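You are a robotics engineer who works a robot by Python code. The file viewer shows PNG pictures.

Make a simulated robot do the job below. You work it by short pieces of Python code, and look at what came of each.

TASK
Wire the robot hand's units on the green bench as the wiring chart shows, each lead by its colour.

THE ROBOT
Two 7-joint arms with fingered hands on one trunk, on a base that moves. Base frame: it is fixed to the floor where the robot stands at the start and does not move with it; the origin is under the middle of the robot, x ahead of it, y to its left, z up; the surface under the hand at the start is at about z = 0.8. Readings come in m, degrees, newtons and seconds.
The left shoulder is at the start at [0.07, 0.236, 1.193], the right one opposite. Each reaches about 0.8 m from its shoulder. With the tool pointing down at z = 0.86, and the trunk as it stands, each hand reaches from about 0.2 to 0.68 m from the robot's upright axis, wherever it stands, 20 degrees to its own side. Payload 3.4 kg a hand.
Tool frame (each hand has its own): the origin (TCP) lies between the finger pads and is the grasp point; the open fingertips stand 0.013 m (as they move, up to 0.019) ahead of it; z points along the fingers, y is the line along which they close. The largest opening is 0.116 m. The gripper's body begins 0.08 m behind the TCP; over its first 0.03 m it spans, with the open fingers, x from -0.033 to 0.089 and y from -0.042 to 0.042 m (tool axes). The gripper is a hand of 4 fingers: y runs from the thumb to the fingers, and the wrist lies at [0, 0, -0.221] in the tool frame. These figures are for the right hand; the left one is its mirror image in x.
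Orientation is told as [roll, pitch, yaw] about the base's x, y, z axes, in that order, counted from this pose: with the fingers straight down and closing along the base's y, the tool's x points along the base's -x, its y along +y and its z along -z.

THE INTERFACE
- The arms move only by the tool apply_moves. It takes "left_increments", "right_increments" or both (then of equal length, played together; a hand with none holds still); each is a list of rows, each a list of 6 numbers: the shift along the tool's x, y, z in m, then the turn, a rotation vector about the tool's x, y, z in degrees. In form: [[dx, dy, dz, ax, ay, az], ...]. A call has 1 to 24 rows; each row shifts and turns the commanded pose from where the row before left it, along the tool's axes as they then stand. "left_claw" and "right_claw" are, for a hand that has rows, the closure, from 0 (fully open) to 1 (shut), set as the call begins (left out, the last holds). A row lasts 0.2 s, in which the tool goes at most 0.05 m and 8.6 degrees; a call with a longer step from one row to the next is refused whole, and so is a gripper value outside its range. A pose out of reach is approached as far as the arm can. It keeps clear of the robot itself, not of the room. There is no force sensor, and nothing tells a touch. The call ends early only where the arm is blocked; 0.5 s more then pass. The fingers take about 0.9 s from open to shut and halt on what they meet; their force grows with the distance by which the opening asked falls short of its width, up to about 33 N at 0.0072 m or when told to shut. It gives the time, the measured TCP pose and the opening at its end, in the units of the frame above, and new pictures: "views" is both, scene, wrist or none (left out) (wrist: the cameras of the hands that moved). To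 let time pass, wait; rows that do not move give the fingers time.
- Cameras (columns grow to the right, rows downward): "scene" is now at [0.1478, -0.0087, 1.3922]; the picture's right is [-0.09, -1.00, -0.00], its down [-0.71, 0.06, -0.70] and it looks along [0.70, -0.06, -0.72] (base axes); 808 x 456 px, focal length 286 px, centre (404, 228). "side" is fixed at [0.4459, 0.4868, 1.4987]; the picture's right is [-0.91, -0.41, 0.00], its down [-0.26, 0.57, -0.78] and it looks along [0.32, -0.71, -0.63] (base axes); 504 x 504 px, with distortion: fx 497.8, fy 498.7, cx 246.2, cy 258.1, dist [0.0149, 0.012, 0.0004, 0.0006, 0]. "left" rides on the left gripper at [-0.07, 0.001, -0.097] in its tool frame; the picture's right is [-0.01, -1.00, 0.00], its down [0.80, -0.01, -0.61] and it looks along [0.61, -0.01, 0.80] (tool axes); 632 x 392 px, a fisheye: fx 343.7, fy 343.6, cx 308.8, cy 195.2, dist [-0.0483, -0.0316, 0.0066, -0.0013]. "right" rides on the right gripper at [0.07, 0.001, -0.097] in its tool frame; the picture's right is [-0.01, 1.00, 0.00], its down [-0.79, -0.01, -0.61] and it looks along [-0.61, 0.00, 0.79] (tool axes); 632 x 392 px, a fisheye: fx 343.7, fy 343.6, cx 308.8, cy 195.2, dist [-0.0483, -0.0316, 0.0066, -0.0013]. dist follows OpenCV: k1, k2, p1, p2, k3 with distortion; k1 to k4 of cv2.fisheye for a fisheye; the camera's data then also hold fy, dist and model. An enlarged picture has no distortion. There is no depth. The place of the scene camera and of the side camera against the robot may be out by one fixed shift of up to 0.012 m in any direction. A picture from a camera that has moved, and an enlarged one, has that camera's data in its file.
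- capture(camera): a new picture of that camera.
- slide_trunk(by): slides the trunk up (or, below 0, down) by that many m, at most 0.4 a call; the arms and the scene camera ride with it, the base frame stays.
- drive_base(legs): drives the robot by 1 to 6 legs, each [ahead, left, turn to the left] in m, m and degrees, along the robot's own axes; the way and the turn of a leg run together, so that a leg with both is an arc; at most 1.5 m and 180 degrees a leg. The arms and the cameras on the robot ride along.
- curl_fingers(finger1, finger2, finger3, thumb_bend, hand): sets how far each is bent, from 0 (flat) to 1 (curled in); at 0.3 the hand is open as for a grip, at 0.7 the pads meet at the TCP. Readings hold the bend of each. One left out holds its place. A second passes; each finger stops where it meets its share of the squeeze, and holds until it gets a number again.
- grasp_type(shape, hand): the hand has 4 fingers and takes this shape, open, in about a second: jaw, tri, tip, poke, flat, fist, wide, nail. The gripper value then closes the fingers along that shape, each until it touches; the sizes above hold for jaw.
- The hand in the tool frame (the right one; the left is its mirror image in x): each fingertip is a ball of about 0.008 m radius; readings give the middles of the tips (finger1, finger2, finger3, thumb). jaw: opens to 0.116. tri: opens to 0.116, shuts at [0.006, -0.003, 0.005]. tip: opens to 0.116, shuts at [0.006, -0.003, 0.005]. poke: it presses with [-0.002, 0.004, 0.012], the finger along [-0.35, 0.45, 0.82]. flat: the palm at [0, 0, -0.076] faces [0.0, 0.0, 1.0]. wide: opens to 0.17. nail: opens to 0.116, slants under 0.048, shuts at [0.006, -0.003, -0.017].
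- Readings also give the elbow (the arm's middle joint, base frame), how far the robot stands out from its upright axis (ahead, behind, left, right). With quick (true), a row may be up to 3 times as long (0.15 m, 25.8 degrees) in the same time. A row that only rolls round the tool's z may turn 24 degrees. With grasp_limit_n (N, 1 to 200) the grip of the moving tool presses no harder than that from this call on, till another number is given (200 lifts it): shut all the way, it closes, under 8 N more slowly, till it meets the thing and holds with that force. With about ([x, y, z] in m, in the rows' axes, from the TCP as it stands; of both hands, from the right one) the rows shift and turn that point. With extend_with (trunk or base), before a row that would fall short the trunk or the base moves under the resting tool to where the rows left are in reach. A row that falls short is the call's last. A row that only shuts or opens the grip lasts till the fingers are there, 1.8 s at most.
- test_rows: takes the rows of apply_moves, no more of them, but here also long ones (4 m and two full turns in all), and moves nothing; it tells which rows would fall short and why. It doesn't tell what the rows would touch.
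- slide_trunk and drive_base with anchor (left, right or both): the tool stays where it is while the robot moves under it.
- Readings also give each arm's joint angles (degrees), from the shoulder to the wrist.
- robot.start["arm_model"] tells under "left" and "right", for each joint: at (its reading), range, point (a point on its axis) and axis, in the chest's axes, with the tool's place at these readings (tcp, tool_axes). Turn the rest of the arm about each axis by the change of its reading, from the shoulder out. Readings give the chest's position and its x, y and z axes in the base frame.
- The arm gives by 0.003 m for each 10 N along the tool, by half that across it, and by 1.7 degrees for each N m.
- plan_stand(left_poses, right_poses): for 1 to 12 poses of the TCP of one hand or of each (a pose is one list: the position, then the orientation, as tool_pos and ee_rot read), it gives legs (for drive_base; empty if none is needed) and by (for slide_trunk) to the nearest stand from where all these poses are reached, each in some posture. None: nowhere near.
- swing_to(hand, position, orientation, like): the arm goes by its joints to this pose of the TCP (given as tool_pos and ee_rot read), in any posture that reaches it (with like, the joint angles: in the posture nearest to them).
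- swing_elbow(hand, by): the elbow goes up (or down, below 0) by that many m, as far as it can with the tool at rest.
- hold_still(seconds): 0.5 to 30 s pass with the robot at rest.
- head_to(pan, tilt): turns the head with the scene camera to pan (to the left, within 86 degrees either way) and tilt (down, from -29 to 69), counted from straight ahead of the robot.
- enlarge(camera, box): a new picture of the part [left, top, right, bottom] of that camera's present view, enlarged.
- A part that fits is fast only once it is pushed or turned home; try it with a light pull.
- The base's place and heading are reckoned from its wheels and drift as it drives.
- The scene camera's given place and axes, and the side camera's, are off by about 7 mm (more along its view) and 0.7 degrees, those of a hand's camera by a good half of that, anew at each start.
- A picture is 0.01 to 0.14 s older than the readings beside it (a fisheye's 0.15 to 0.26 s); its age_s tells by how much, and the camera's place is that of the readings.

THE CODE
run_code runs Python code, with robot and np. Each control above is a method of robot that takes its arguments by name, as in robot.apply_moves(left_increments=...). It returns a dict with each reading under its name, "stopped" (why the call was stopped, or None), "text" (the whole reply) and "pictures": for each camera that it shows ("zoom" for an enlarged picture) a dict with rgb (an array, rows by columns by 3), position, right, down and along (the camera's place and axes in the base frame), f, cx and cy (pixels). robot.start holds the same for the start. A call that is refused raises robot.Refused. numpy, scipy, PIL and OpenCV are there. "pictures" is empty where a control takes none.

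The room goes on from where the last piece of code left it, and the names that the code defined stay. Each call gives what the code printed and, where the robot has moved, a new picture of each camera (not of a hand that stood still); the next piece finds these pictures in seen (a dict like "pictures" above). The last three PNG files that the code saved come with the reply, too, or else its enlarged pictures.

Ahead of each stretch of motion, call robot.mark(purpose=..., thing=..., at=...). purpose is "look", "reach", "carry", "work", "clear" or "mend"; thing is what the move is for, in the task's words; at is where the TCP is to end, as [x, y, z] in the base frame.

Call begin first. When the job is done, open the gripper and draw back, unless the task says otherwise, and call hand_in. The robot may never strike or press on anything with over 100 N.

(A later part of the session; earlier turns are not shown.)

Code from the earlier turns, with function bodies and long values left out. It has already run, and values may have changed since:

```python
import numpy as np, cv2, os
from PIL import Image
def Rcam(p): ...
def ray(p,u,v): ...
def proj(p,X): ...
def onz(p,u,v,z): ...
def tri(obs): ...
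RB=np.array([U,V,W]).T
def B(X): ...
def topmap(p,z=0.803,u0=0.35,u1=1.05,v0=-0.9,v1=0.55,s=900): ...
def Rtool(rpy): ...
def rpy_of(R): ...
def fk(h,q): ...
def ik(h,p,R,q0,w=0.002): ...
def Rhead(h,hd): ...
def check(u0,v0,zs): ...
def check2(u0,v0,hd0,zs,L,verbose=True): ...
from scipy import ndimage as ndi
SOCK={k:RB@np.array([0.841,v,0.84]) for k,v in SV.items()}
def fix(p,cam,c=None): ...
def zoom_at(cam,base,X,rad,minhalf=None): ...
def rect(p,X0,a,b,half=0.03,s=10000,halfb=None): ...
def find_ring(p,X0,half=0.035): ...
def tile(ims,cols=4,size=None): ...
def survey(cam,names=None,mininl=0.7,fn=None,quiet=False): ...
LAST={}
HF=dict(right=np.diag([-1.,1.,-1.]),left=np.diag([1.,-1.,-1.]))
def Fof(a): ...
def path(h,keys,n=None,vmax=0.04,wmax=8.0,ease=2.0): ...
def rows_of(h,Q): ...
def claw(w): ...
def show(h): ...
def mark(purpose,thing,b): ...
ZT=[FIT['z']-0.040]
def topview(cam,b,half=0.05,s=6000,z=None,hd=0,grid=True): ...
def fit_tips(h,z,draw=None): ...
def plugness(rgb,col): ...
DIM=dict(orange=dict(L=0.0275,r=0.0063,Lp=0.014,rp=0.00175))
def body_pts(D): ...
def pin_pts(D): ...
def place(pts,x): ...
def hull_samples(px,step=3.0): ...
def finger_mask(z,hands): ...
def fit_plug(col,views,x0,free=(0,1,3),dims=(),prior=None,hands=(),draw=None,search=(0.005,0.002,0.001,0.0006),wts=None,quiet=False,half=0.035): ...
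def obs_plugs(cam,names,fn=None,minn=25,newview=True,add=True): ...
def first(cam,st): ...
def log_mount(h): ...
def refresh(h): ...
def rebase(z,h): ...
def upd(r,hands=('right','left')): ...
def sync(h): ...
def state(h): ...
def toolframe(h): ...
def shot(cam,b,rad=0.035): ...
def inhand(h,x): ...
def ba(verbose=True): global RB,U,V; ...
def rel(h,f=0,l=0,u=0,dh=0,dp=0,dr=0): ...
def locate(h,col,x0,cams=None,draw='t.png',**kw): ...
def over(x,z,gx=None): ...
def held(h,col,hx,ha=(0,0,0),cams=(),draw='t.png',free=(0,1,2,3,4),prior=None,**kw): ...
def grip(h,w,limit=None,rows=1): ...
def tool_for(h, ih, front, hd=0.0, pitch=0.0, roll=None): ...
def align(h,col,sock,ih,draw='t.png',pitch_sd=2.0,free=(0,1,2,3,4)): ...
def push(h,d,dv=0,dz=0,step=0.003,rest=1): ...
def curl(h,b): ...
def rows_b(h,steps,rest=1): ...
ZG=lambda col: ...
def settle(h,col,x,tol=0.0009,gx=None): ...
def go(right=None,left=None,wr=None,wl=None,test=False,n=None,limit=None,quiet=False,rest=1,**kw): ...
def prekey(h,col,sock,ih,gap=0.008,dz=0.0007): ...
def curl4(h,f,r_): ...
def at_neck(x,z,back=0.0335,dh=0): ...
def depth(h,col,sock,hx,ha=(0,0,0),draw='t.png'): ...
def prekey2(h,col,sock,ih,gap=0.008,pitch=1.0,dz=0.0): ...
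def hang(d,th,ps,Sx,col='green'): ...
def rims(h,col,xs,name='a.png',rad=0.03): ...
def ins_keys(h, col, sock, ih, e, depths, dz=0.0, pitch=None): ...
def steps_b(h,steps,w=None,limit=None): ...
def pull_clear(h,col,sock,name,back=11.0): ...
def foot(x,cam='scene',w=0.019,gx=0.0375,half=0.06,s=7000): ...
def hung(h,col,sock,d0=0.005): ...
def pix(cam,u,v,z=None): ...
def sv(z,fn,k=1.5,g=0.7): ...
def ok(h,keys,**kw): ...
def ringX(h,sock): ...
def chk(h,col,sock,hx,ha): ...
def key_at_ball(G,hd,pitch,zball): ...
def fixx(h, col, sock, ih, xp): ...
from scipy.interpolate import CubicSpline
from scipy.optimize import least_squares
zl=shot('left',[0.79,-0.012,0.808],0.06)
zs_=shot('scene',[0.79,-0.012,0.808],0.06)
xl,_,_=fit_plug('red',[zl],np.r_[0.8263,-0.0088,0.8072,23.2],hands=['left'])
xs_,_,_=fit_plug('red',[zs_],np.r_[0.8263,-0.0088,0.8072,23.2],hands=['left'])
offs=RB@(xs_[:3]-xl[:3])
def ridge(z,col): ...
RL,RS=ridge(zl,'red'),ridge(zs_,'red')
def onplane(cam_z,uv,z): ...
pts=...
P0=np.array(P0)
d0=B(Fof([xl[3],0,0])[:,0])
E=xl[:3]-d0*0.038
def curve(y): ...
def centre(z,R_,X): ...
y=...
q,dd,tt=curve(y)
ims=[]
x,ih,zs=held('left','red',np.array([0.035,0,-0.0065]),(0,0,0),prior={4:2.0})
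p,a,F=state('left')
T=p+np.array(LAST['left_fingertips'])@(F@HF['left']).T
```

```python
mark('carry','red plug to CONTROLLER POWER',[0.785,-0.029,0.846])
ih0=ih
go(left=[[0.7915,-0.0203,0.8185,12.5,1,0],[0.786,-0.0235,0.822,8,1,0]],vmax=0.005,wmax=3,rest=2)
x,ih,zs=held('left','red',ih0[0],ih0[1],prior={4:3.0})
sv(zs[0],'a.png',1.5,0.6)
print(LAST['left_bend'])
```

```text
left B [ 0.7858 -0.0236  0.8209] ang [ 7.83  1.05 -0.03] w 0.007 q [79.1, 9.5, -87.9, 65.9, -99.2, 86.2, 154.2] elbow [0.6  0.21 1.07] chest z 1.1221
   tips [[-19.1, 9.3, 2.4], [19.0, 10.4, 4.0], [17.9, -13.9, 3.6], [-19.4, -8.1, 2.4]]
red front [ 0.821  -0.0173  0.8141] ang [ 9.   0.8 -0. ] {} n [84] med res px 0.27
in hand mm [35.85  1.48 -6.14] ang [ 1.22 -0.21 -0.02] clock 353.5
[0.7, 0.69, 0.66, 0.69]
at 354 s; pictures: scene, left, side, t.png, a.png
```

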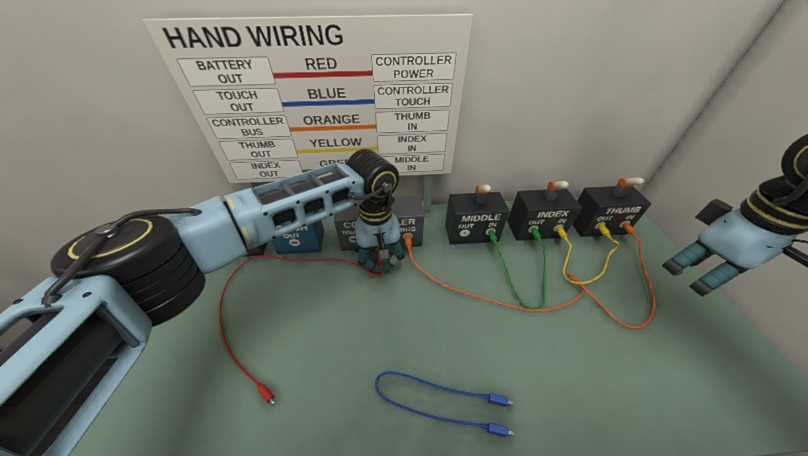

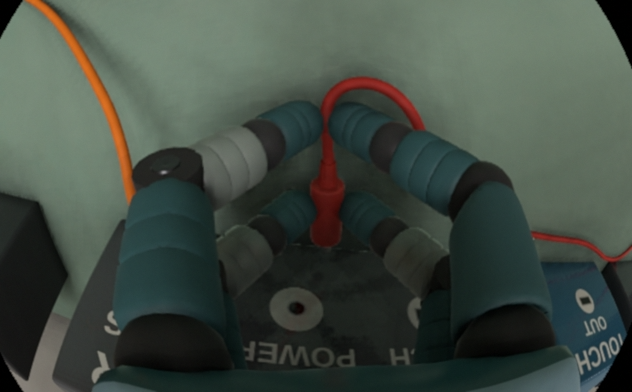

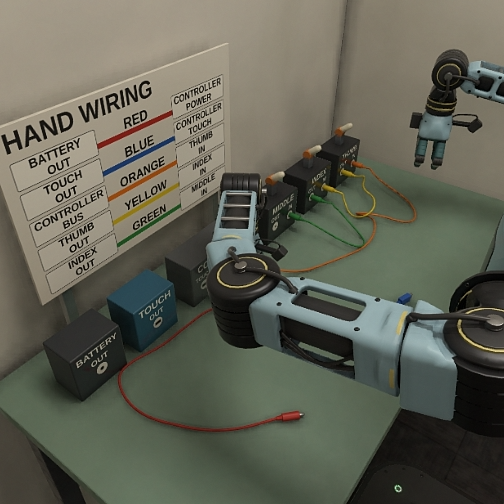

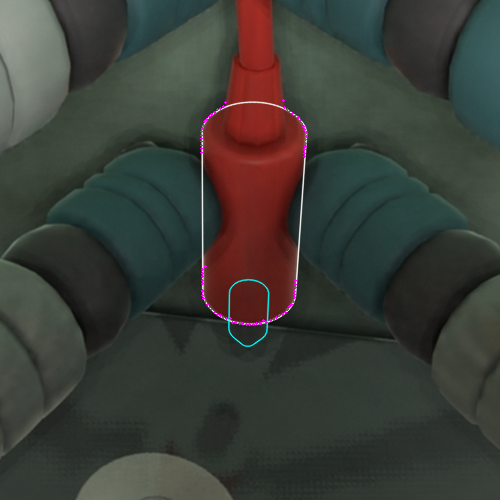

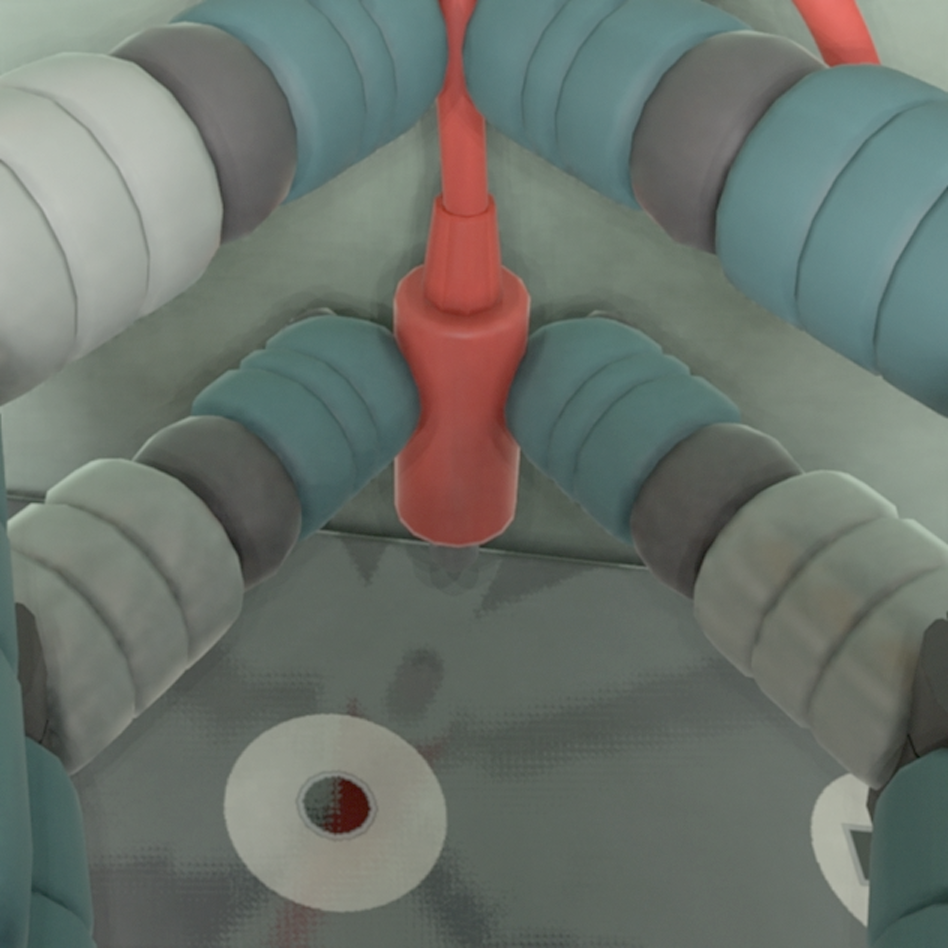

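```python
ihr=(np.array([0.0362,0.0015,-0.0065]),np.array([1.2,-0.3,0]))
k=prekey2('left','red','cpow',ihr,gap=0.006,pitch=0.0); print(np.round(k,4))
go(left=[k],vmax=0.008,wmax=3,rest=2)
e,x,ih=align('left','red','cpow',ihr,pitch_sd=2.0)
e2=fixx('left','red','cpow',ih,0.0362)
z=shot('left',B(SOCK['cpow'])-[0.008,0,0],0.02); sv(z,'a.png',1.5,0.6)
```

```text
[ 0.7867 -0.0278  0.8471 -1.2     0.2999 -0.0063]
left B [ 0.787  -0.027   0.8478] ang [-0.68  0.4   0.05] w 0.007 q [81.7, 9.3, -87.0, 67.0, -98.0, 88.4, 146.6] elbow [0.6  0.21 1.09] chest z 1.1221
   tips [[-19.1, 9.3, 2.4], [19.0, 10.4, 4.0], [17.9, -13.9, 3.6], [-19.4, -8.1, 2.4]]
red front [ 0.8229 -0.0259  0.8411] ang [0.5 1.6 0.1] {} n [95] med res px 0.45
in hand mm [35.87  1.44 -6.5 ] ang [ 1.22  1.19 -0.  ] clock 355.2
ring r 10.958 inl 0.94; seen-map mm plane [0.   0.74 1.62] size [0.67 0.78 1.01]
tip - socket mm: by plane [-6.01  0.49 -1.28] by size [-6.68  0.45 -0.67] plug heading 0.5 pitch 1.6 roll 0.1
in hand [36.2   1.47 -6.85] tip - socket [-6.1   0.49 -1.24]
at 355 s; pictures: scene, left, side, t.png, a.png
```

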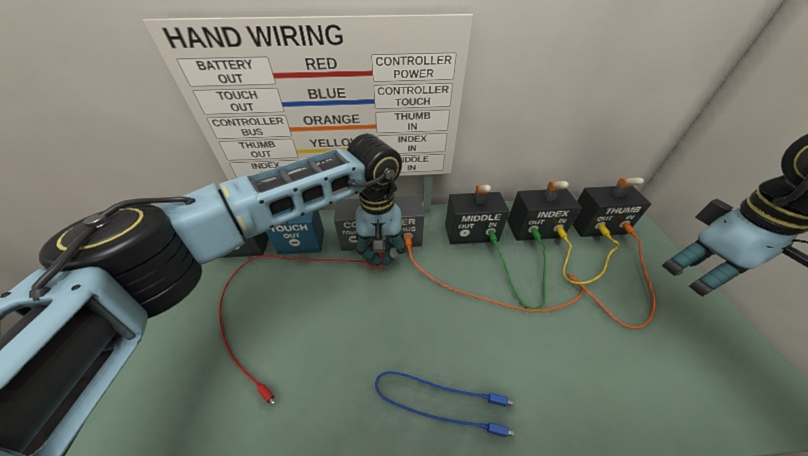

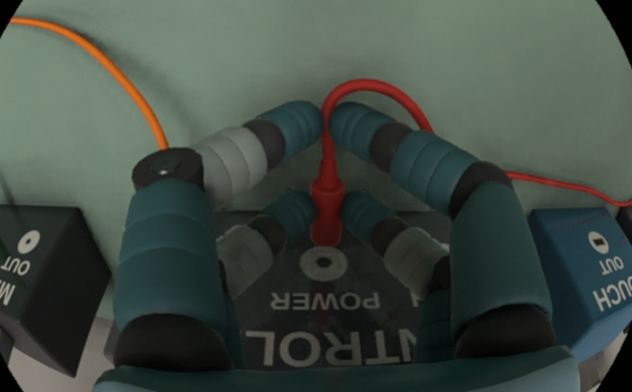

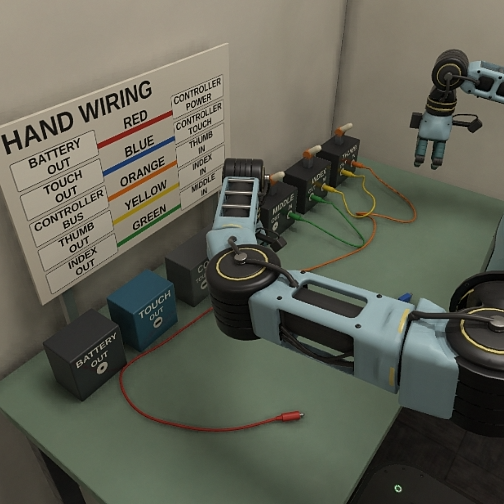

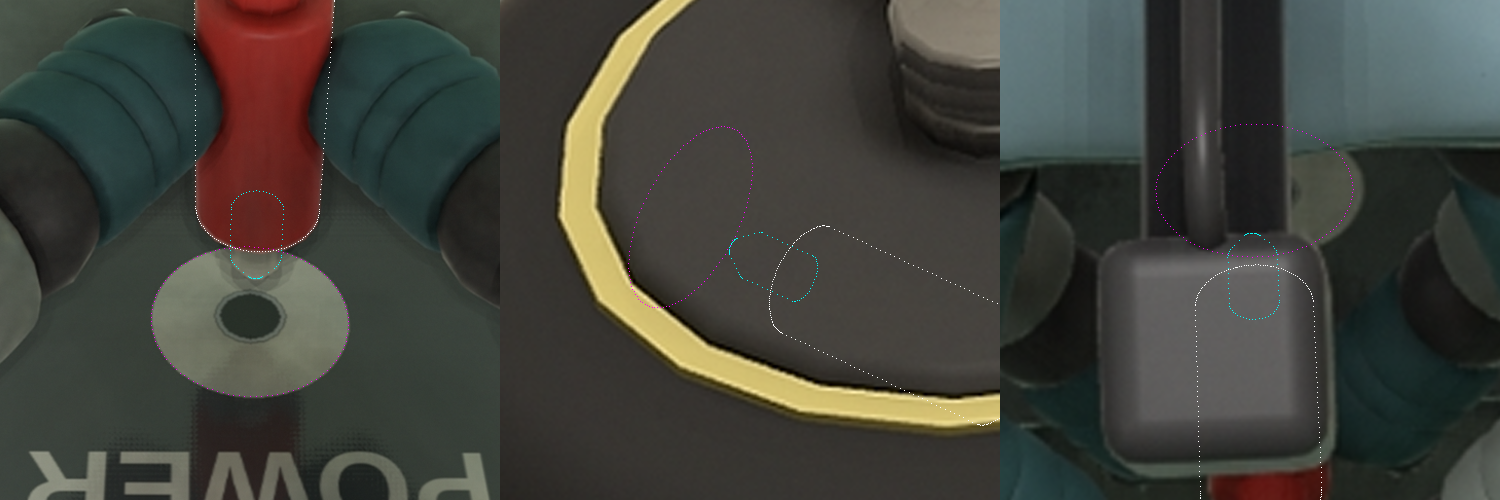

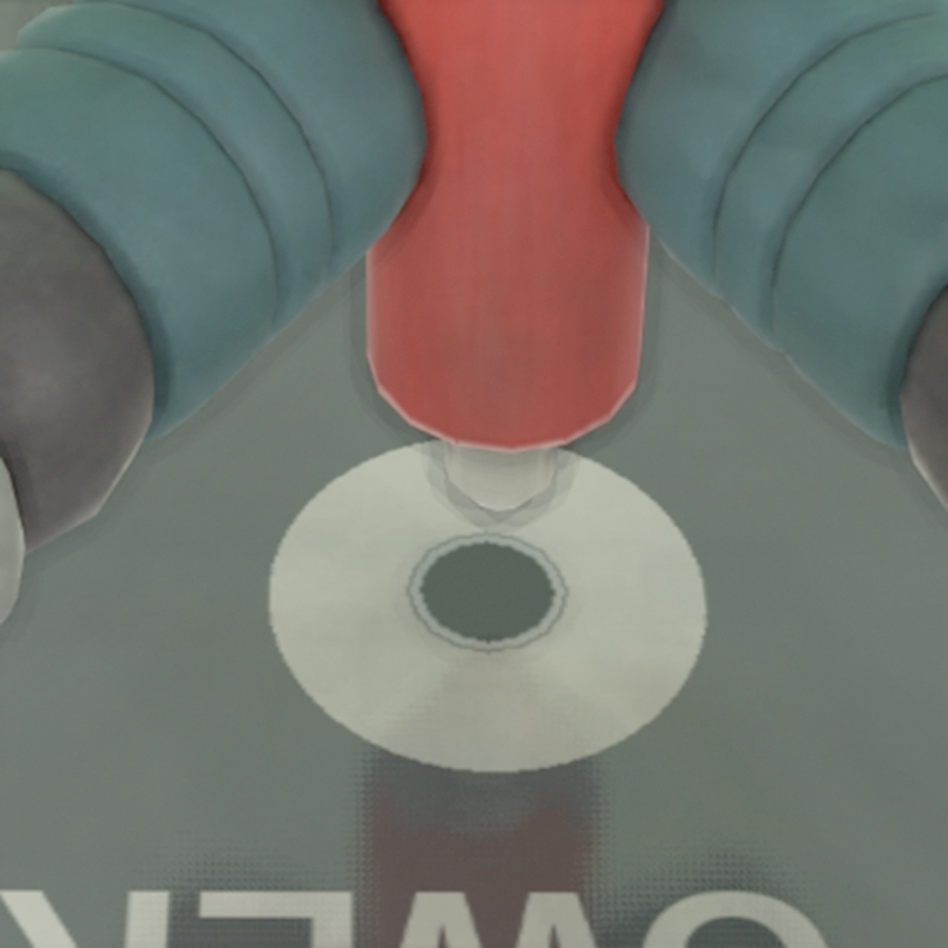

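```python
mark('work','red plug into CONTROLLER POWER',B(SOCK['cpow'])-[0.036,0.0015,-0.007])
ihr=(np.array([0.0363,0.00147,-0.00695]),np.array([1.2,1.0,0]))
e=np.array([-0.0063,0.00048,-0.0011])
ks=ins_keys('left','red','cpow',ihr,e,[-0.001],pitch=0.3); print(np.round(ks,4))
go(left=ks,vmax=0.003,wmax=1,rest=2)
e,x,ih=align('left','red','cpow',ihr,pitch_sd=2.0,draw=None)
e2=fixx('left','red','cpow',ih,0.0363)
z=shot('left',B(SOCK['cpow'])-[0.008,0,0],0.02); sv(z,'a.png',1.5,0.6)
```

```text
[[ 0.7922 -0.027   0.848  -1.2001 -0.6998  0.0147]]
left B [ 0.7906 -0.0271  0.8478] ang [-1.77 -0.7  -0.23] w 0.007 q [81.8, 9.5, -87.1, 67.0, -98.6, 87.6, 145.6] elbow [0.6  0.21 1.09] chest z 1.1221
   tips [[-19.1, 9.3, 2.4], [19.0, 10.4, 4.0], [17.9, -13.9, 3.6], [-19.4, -8.1, 2.4]]
red front [ 0.8263 -0.0268  0.8417] ang [-0.6  1.1 -0.2] {} n [96] med res px 0.29
in hand mm [35.59  1.43 -6.53] ang [1.2  1.75 0.  ] clock 356.6
ring r 11.095 inl 0.78; seen-map mm plane [ 0.    0.52 -0.71] size [-0.78  0.48  0.01]
tip - socket mm: by plane [-2.55 -0.31  1.75] by size [-1.77 -0.27  1.03] plug heading -0.6 pitch 1.1 roll -0.2
in hand [36.3   1.49 -7.26] tip - socket [-1.32 -0.25  0.56]
at 357 s; pictures: scene, left, side, a.png
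```

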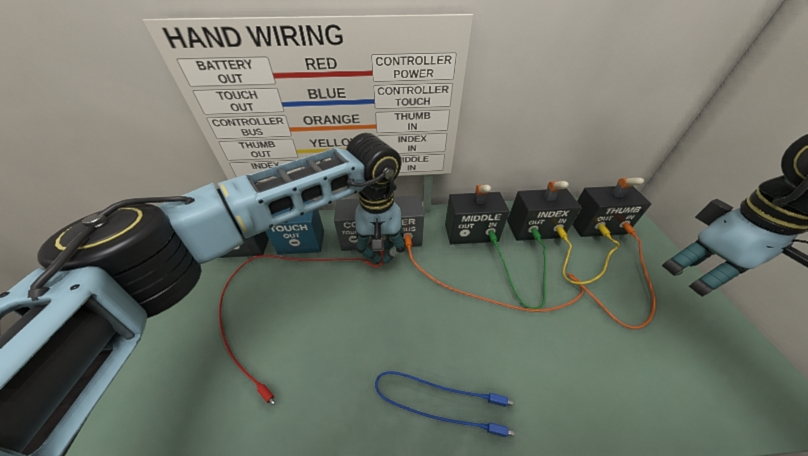

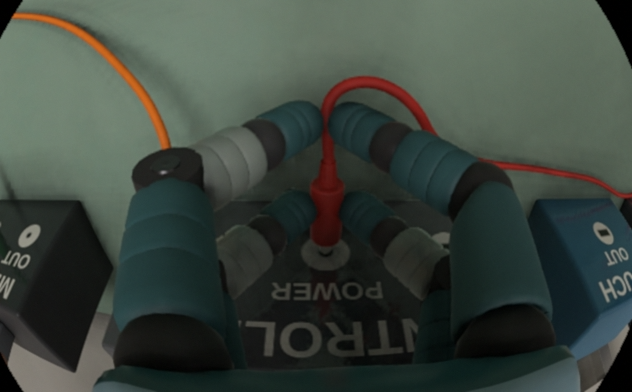

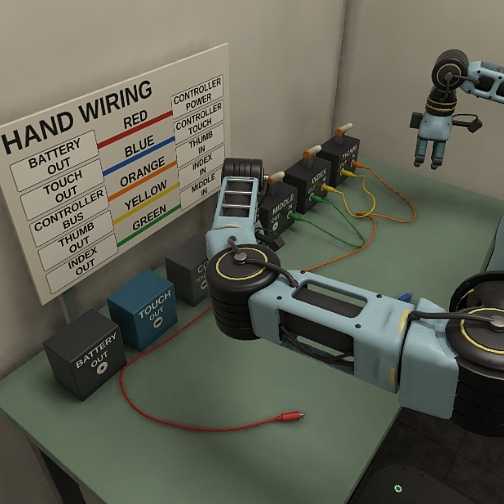

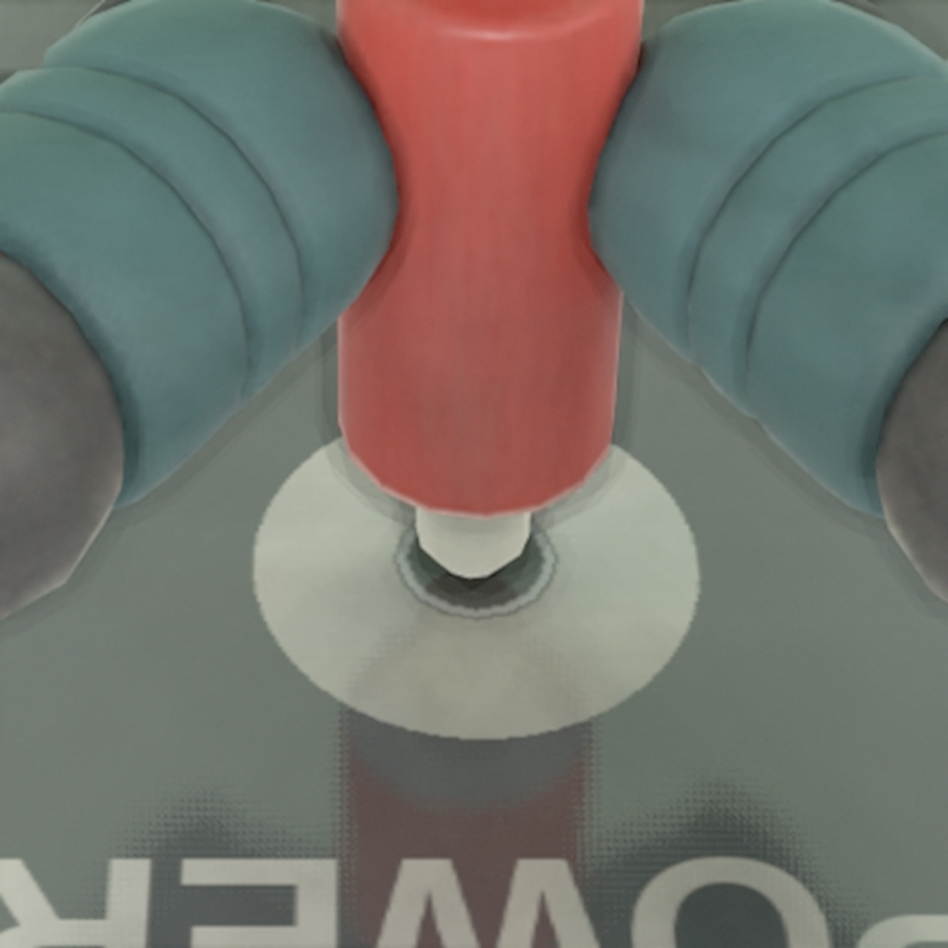

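```python
def ins_look(h,col,sock,ihp,name='a.png',rad=0.022):
    S=SOCK[sock]; z=shot(h,B(S)-[0.008,0,0],rad); sv(z,name,1.3,0.6)
    x,ih,zs=held(h,col,ihp[0],ihp[1],draw=None,prior={4:3.0})
    Sx,c=ringX(h,sock); P=RB@x[:3]; Q=c+(P-c)*(Sx[2]-c[2])/(P[2]-c[2])
    p,a,F=state(h); print('if on axis: depth %.1f'%((DIM[col]['Lp']+B(Q-Sx)[0])*1000),'lateral %.2f'%(B(Q-Sx)[1]*1000),'in hand',((Q-p)@F*1000).round(1),'| raw front-socket',(B(P-Sx)*1000).round(1),'TCP-socket',(B(p-Sx)*1000).round(1))
    return x,ih
steps_b('left',[[0.8,0.1,-0.3],[0.9,0.05,0],[0.9,0,0],[0.9,0,0],[1,0,0],[0,0,0],[0,0,0]])
x,ih=ins_look('left','red','cpow',ihr)
```

```text
left B [ 0.7941 -0.0271  0.8468] ang [-1.74 -0.63 -0.26] w 0.0068 q [81.8, 8.9, -87.1, 65.5, -98.6, 87.4, 144.7] elbow [0.6  0.21 1.08] chest z 1.1223
   tips [[-19.1, 9.3, 2.4], [19.0, 10.4, 4.0], [17.9, -13.9, 3.6], [-19.4, -8.1, 2.4]]
red front [ 0.8298 -0.0267  0.8396] ang [-0.4  0.7 -0.3] {} n [93] med res px 0.36
in hand mm [35.66  1.44 -7.67] ang [1.39 1.31 0.  ] clock 358.0
if on axis: depth 1.3 lateral 0.02 in hand [35.7  1.4 -7.7] | raw front-socket [-8.2  0.  -0. ] TCP-socket [-43.9  -0.3   7.3]
at 358 s; pictures: scene, left, side, a.png
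```

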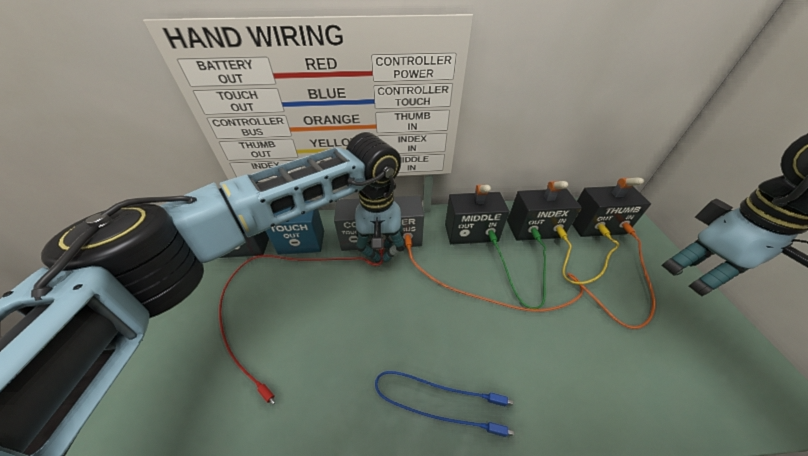

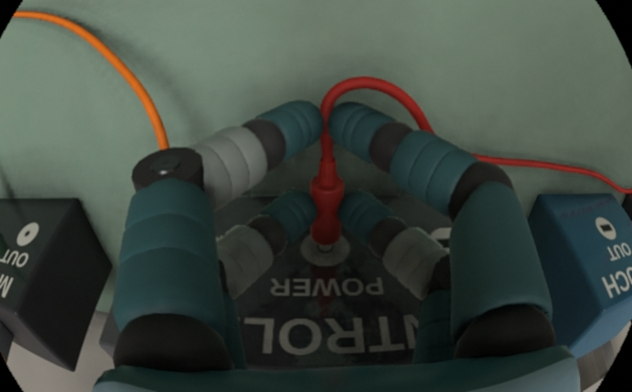

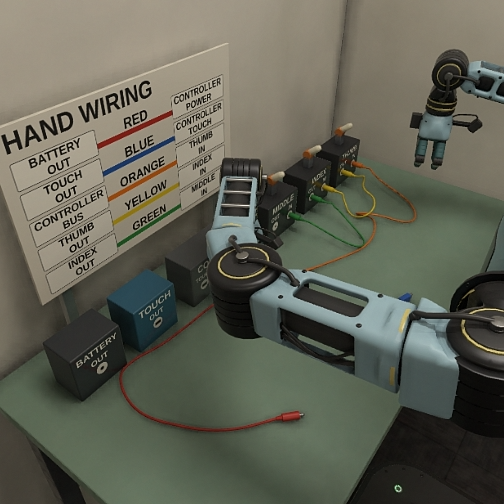

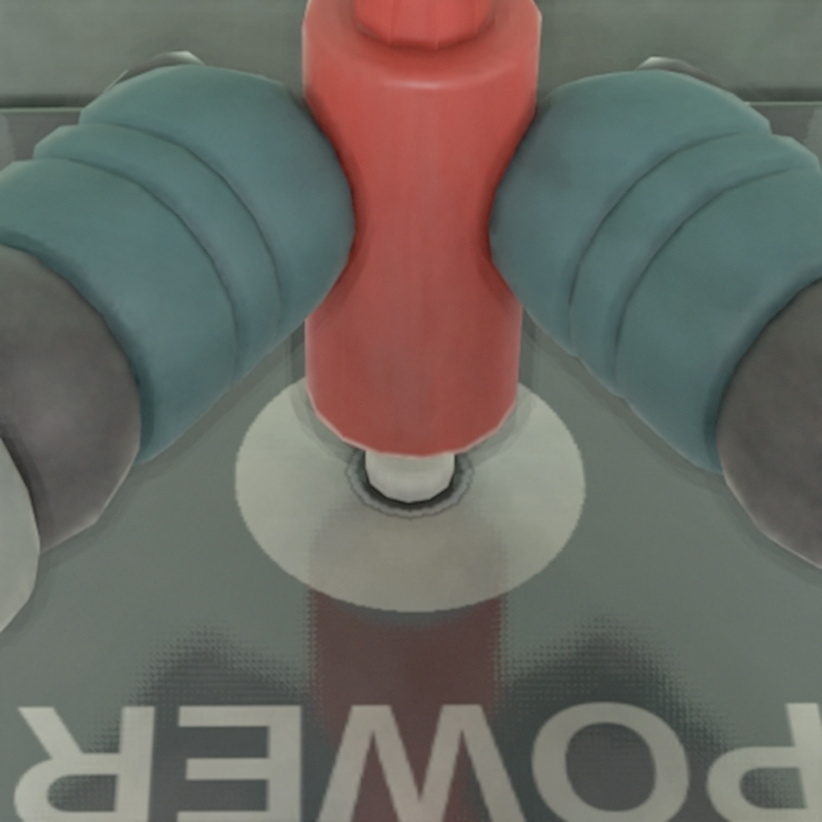

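```python
steps_b('left',[[2.2,0,-0.1],[2.3,0,-0.1],[0,0,0]])
x,ih=ins_look('left','red','cpow',ih)
```

```text
left B [ 0.7987 -0.0282  0.8467] ang [-1.83 -0.57 -0.24] w 0.0068 q [81.8, 8.1, -87.0, 63.6, -98.4, 87.4, 143.5] elbow [0.6  0.21 1.08] chest z 1.122
   tips [[-19.1, 9.3, 2.4], [19.0, 10.4, 4.0], [17.9, -13.9, 3.6], [-19.4, -8.1, 2.4]]
red front [ 0.8333 -0.0278  0.8391] ang [-0.6 -1.7 -0.3] {} n [98] med res px 0.41
in hand mm [34.51  1.49 -7.92] ang [ 1.21 -1.12  0.  ] clock 358.9
if on axis: depth 3.4 lateral 0.10 in hand [33.7  1.4 -7.1] | raw front-socket [-5.3  0.1 -0.9] TCP-socket [-39.9  -0.2   6.7]
at 359 s; pictures: scene, left, side, a.png
```

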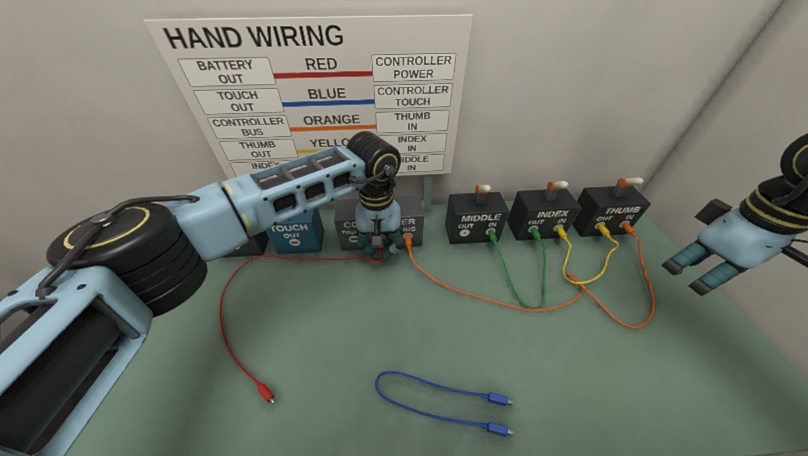

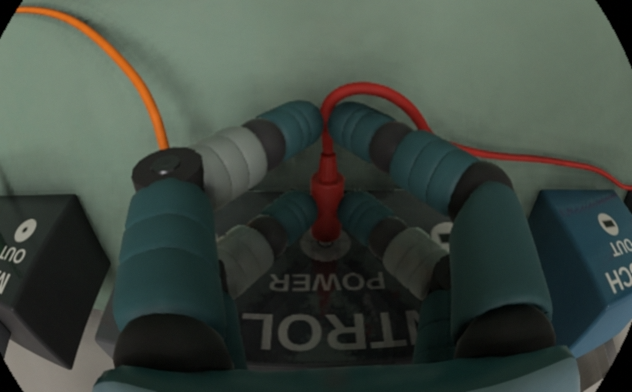

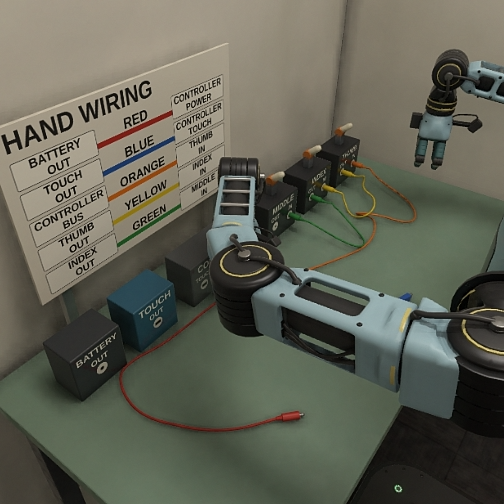

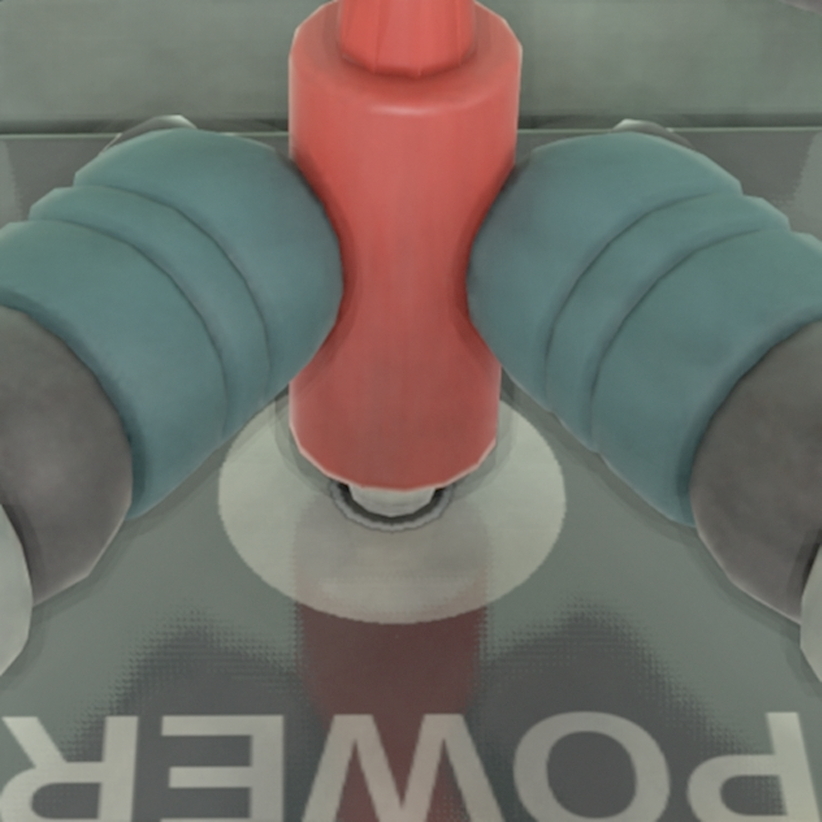

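```python
steps_b('left',[[0,0,-0.2],[2.2,0,-0.2],[2.3,0,-0.1],[0,0,0]],limit=15)
x,ih=ins_look('left','red','cpow',ih)
```

```text
left B [ 0.8032 -0.0281  0.8487] ang [-1.73 -0.63 -0.24] w 0.006 q [82.0, 7.2, -86.9, 61.6, -98.4, 87.4, 142.5] elbow [0.6  0.2  1.08] chest z 1.1221
   tips [[-19.1, 9.3, 2.4], [18.7, 6.9, 3.2], [19.0, -10.9, 4.8], [-19.4, -8.1, 2.4]]
red front [ 0.828  -0.0274  0.8213] ang [-0.5 40.1 -0.2] {} n [60] med res px 0.87
in hand mm [ 24.4    1.61 -27.72] ang [ 1.48 40.73  0.08] clock 360.4
if on axis: depth -16.1 lateral -0.69 in hand [10.6  0.3 -8.4] | raw front-socket [-11.5   0.1 -19.1] TCP-socket [-36.3  -0.6   8.3]
at 360 s; pictures: scene, left, side, a.png
```

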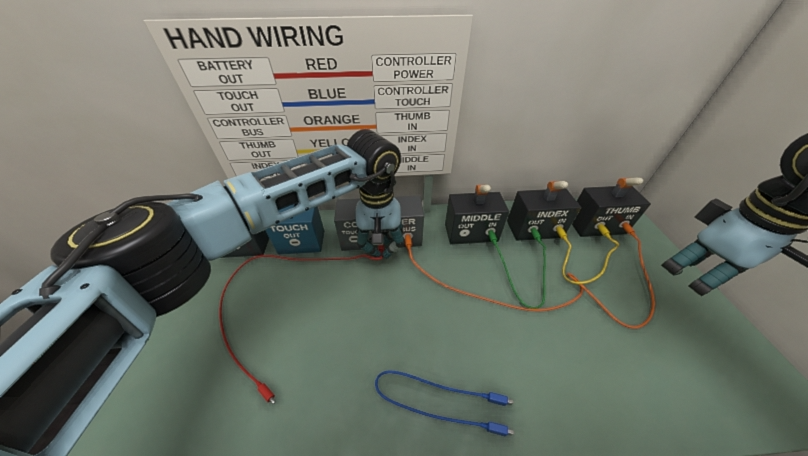

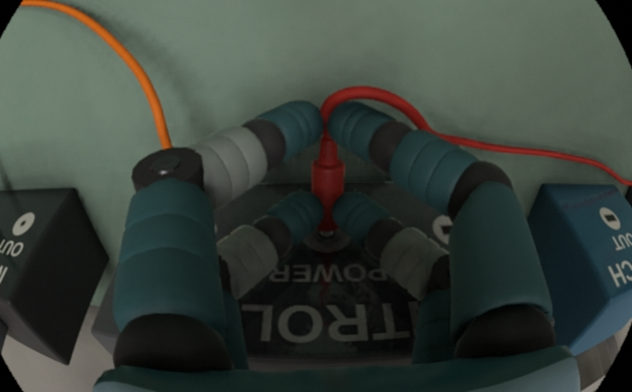

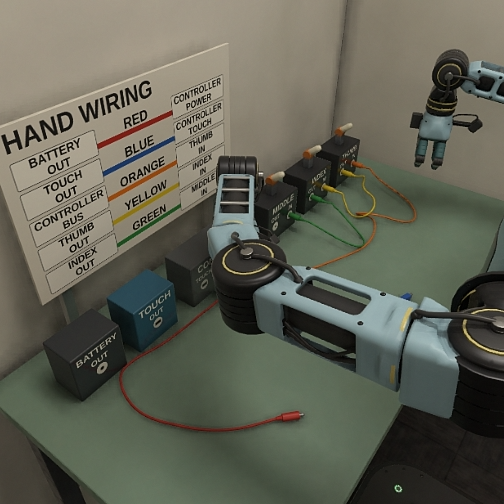

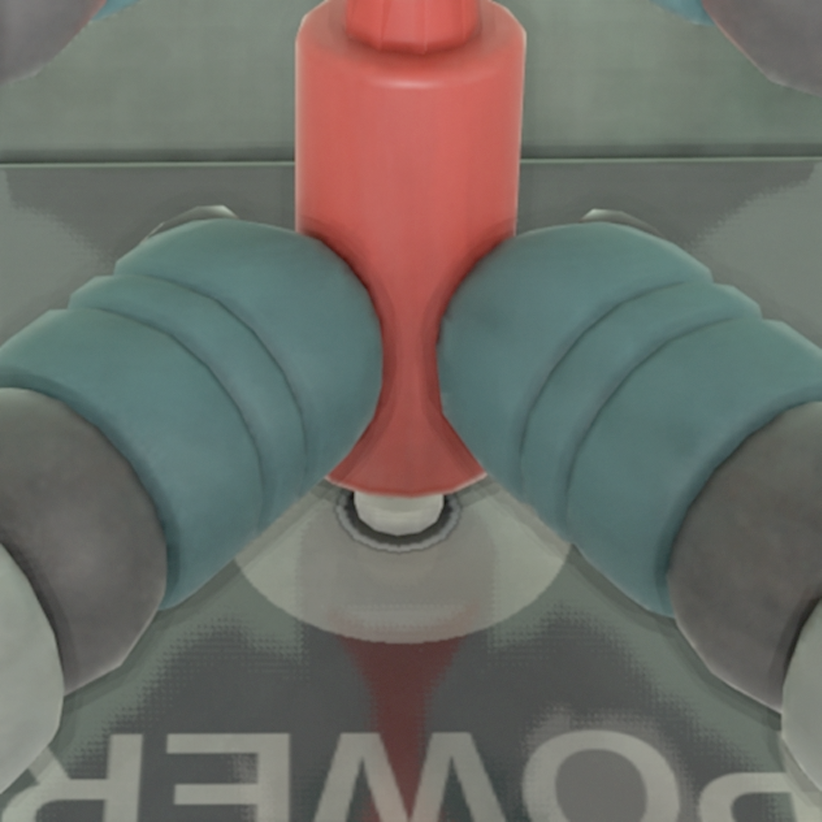

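```python
Sx,c=ringX('left','cpow'); print(B(Sx-SOCK['cpow'])*1000)
z=shot('left',B(Sx)-[0.022,0,0.004],0.04)
for d,th in ((0.003,-10),(0.003,-20)):
    x0=hang(d,th,-0.5,Sx,'red'); x,D,ims=fit_plug('red',[z],x0,free=(0,1,2,3,4),hands=[],prior={4:10.},search=(0.003,0.002,0.001,0.0006))
    print(B(place(np.array([[0.0095,0,0]]),x)[0]-Sx)*1000)
rims('left','red',[hang(0.003,t,-0.5,Sx,'red') for t in (-8,-14,-20)],rad=0.04)
zz=shot('scene',B(Sx)-[0.03,0,0.01],0.06); sv(zz,'b.png',1.5,0.6)
p,a,F=state('left'); T=p+np.array(LAST['left_fingertips'])@(F@HF['left']).T; print([(B(t-Sx)*1000).round(1) for t in T])
```

```text
[ 1.0856 -0.3933 -0.0304]
red front [ 0.8335 -0.0275  0.8399] ang [-0.7 -7.   0. ] {} n [94] med res px 0.07
[ 3.4754 -0.1407  0.652 ]
red front [ 0.8335 -0.0275  0.8399] ang [-0.8 -7.   0. ] {} n [94] med res px 0.07
[ 3.4777 -0.1494  0.6418]
[array([-55.6,  -9.4,   5.7]), array([-17.7,  -8.1,   5.4]), array([-16.9,   9.7,   3.7]), array([-55.3,   8. ,   5.7])]
at 360 s; pictures: a.png, b.png
```

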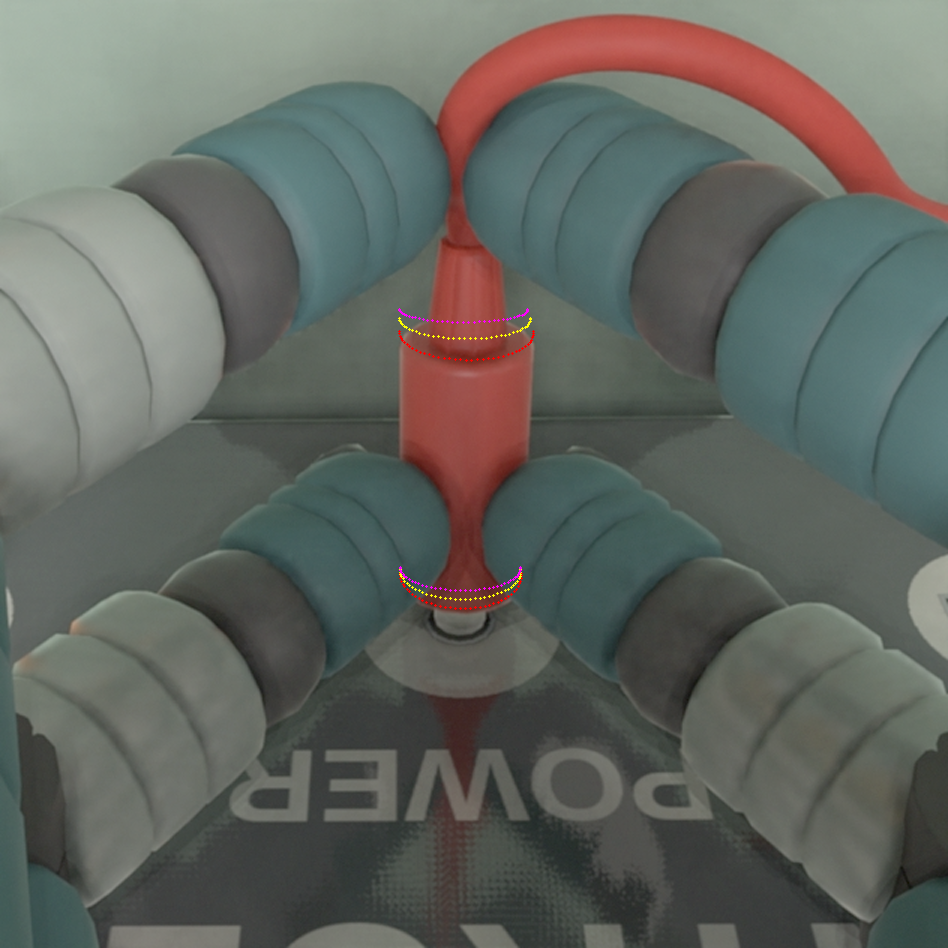

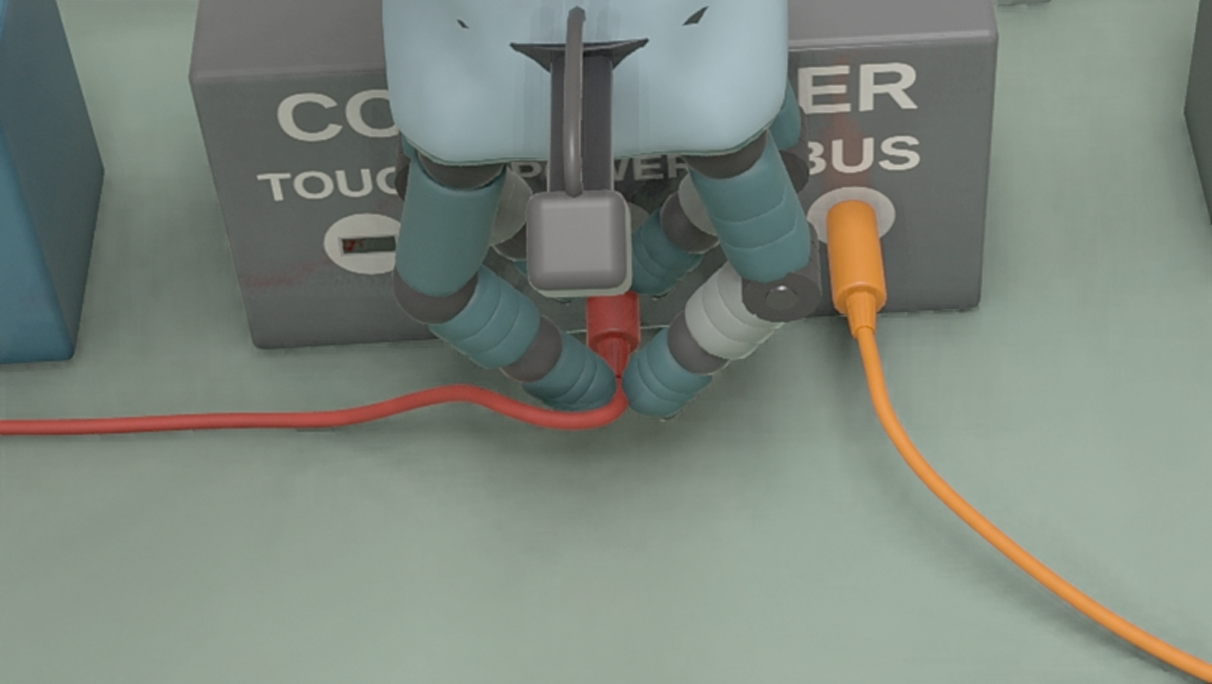

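```python
def keyj(G,hd,pitch,zb=-0.004):
    F=Fof([hd,pitch,0]); o=B(F@np.array([0.019,0,zb])); return [G[0]-o[0],G[1]-o[1],G[2]-o[2],hd,pitch,0]
Sb=B(Sx)-[0.0008,0,0]
k1=keyj(Sb+[-0.030,0.0002,0.004],-1,3); k2=keyj(Sb+[-0.0385,0.0003,-0.0025],-1,6); print(np.round(k1,4),np.round(k2,4))
mark('work','red plug into CONTROLLER POWER',k2)
b=list(B(state('left')[0]))+list(state('left')[1])
grip('left',0.020,limit=15,rows=2)
go(left=[k1,k2],vmax=0.006,wmax=2,rest=2)
d=hung('left','red','cpow',0.0035)
Sx,c=ringX('left','cpow'); rims('left','red',[hang(0.0035,t,-0.5,Sx,'red') for t in (0,-4,-8)],rad=0.04)
```

```text
[ 0.7899 -0.0269  0.8494 -1.      3.      0.    ] [ 0.7817 -0.0269  0.8439 -1.      6.      0.    ]
left B [ 0.8055 -0.0275  0.8473] ang [-1.71 -0.74 -0.2 ] w 0.0202 q [82.0, 7.2, -87.0, 61.4, -98.5, 87.2, 142.3] elbow [0.6  0.2  1.08] chest z 1.1224
   tips [[-18.8, 18.3, 4.0], [19.0, 18.5, 5.8], [19.1, -17.3, 4.1], [-18.9, -17.8, 4.7]]
left B [ 0.7815 -0.0268  0.8416] ang [-1.04  5.86 -0.22] w 0.019 q [80.9, 6.9, -86.0, 60.5, -94.6, 91.3, 142.4] elbow [0.6  0.2  1.08] chest z 1.1224
   tips [[-18.8, 18.3, 4.0], [19.6, 17.6, 4.7], [19.1, -17.3, 4.1], [-19.1, -18.8, 4.9]]
red front [ 0.8328 -0.0265  0.8379] ang [-4.6 -2.5  0. ] {} n [151] med res px 0.12
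in hand mm [51.42  1.23  1.57] ang [-3.61 -8.34  0.59] clock 363.6
depth 3.5 pitch -2.5 heading -4.6 | shoulder - socket [-34.    3.   -1.6] | balls - shoulder [-4.1 -3.  -1.9] | balls - socket [-38.1  -0.1  -3.5]
at 367 s; pictures: scene, left, side, t.png, a.png
```

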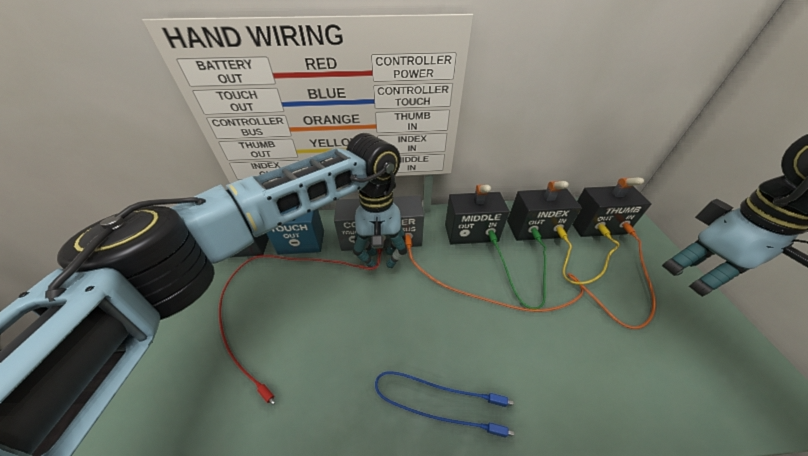

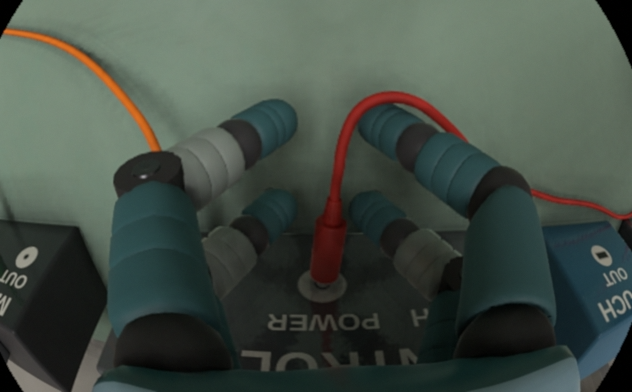

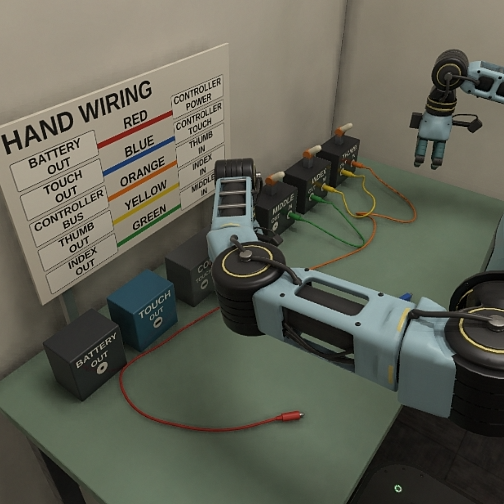

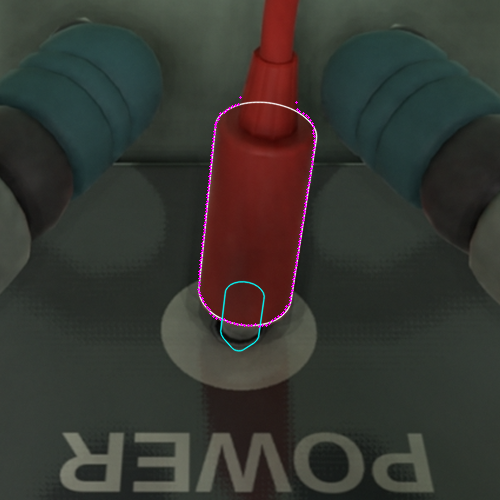

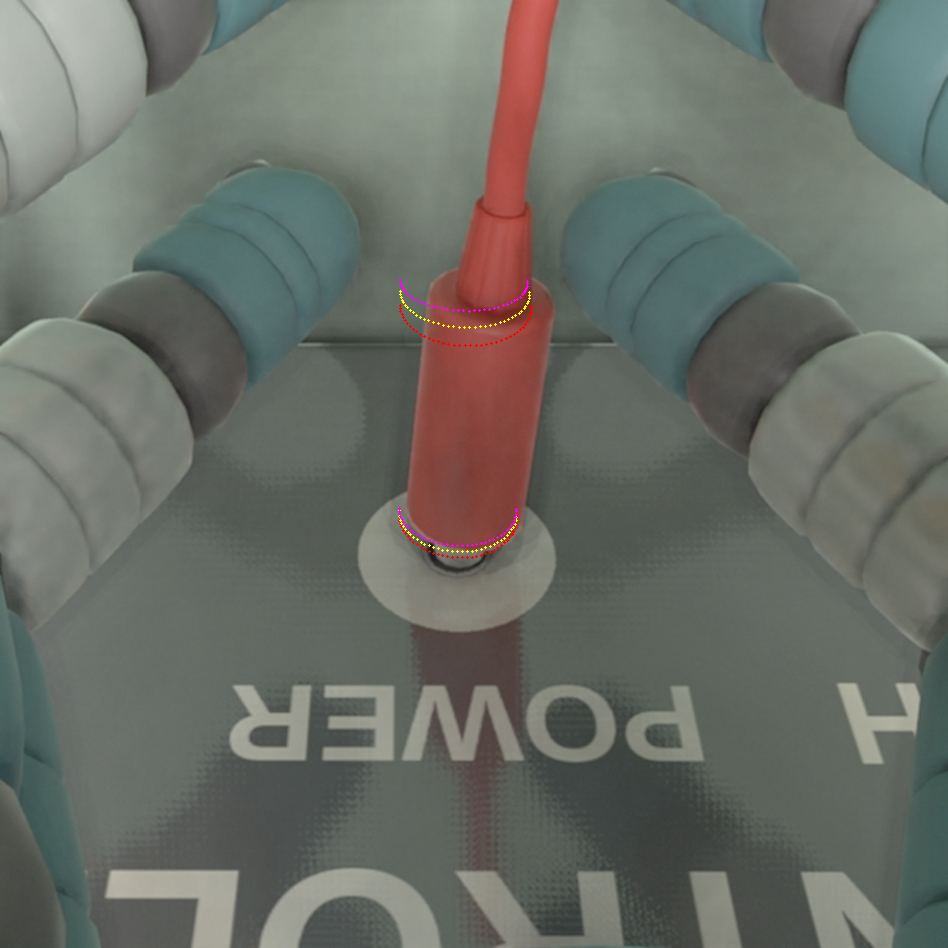

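```python
steps_b('left',[[0,0,0],[0,0,0],[0,0,0.4],[0,0,0]],w=0.003,limit=200)
x,ih=chk('left','red','cpow',ih[0] if False else np.array([0.0514,0.0,0.0016]),(0,-8,0))
```

```text
left B [ 0.7812 -0.0267  0.842 ] ang [-1.04  5.86 -0.23] w 0.004 q [80.9, 6.9, -86.0, 60.5, -94.6, 91.3, 142.4] elbow [0.6  0.2  1.08] chest z 1.1224
   tips [[-19.8, 8.3, 4.4], [19.4, 8.2, 4.3], [18.9, -11.7, 3.9], [-19.3, -7.8, 4.0]]
red front [ 0.8334 -0.0269  0.8369] ang [-0.5  4.4 -0.2] {} n [117] med res px 0.19
in hand mm [52.43  0.82  0.21] ang [ 0.56 -1.48 -0.06] clock 373.4
depth 2.4 balls - socket [-38.5   1.9  -3.1] ring-map [-0.1 -0.1 -1.4]
at 373 s; pictures: scene, left, side, a.png
```

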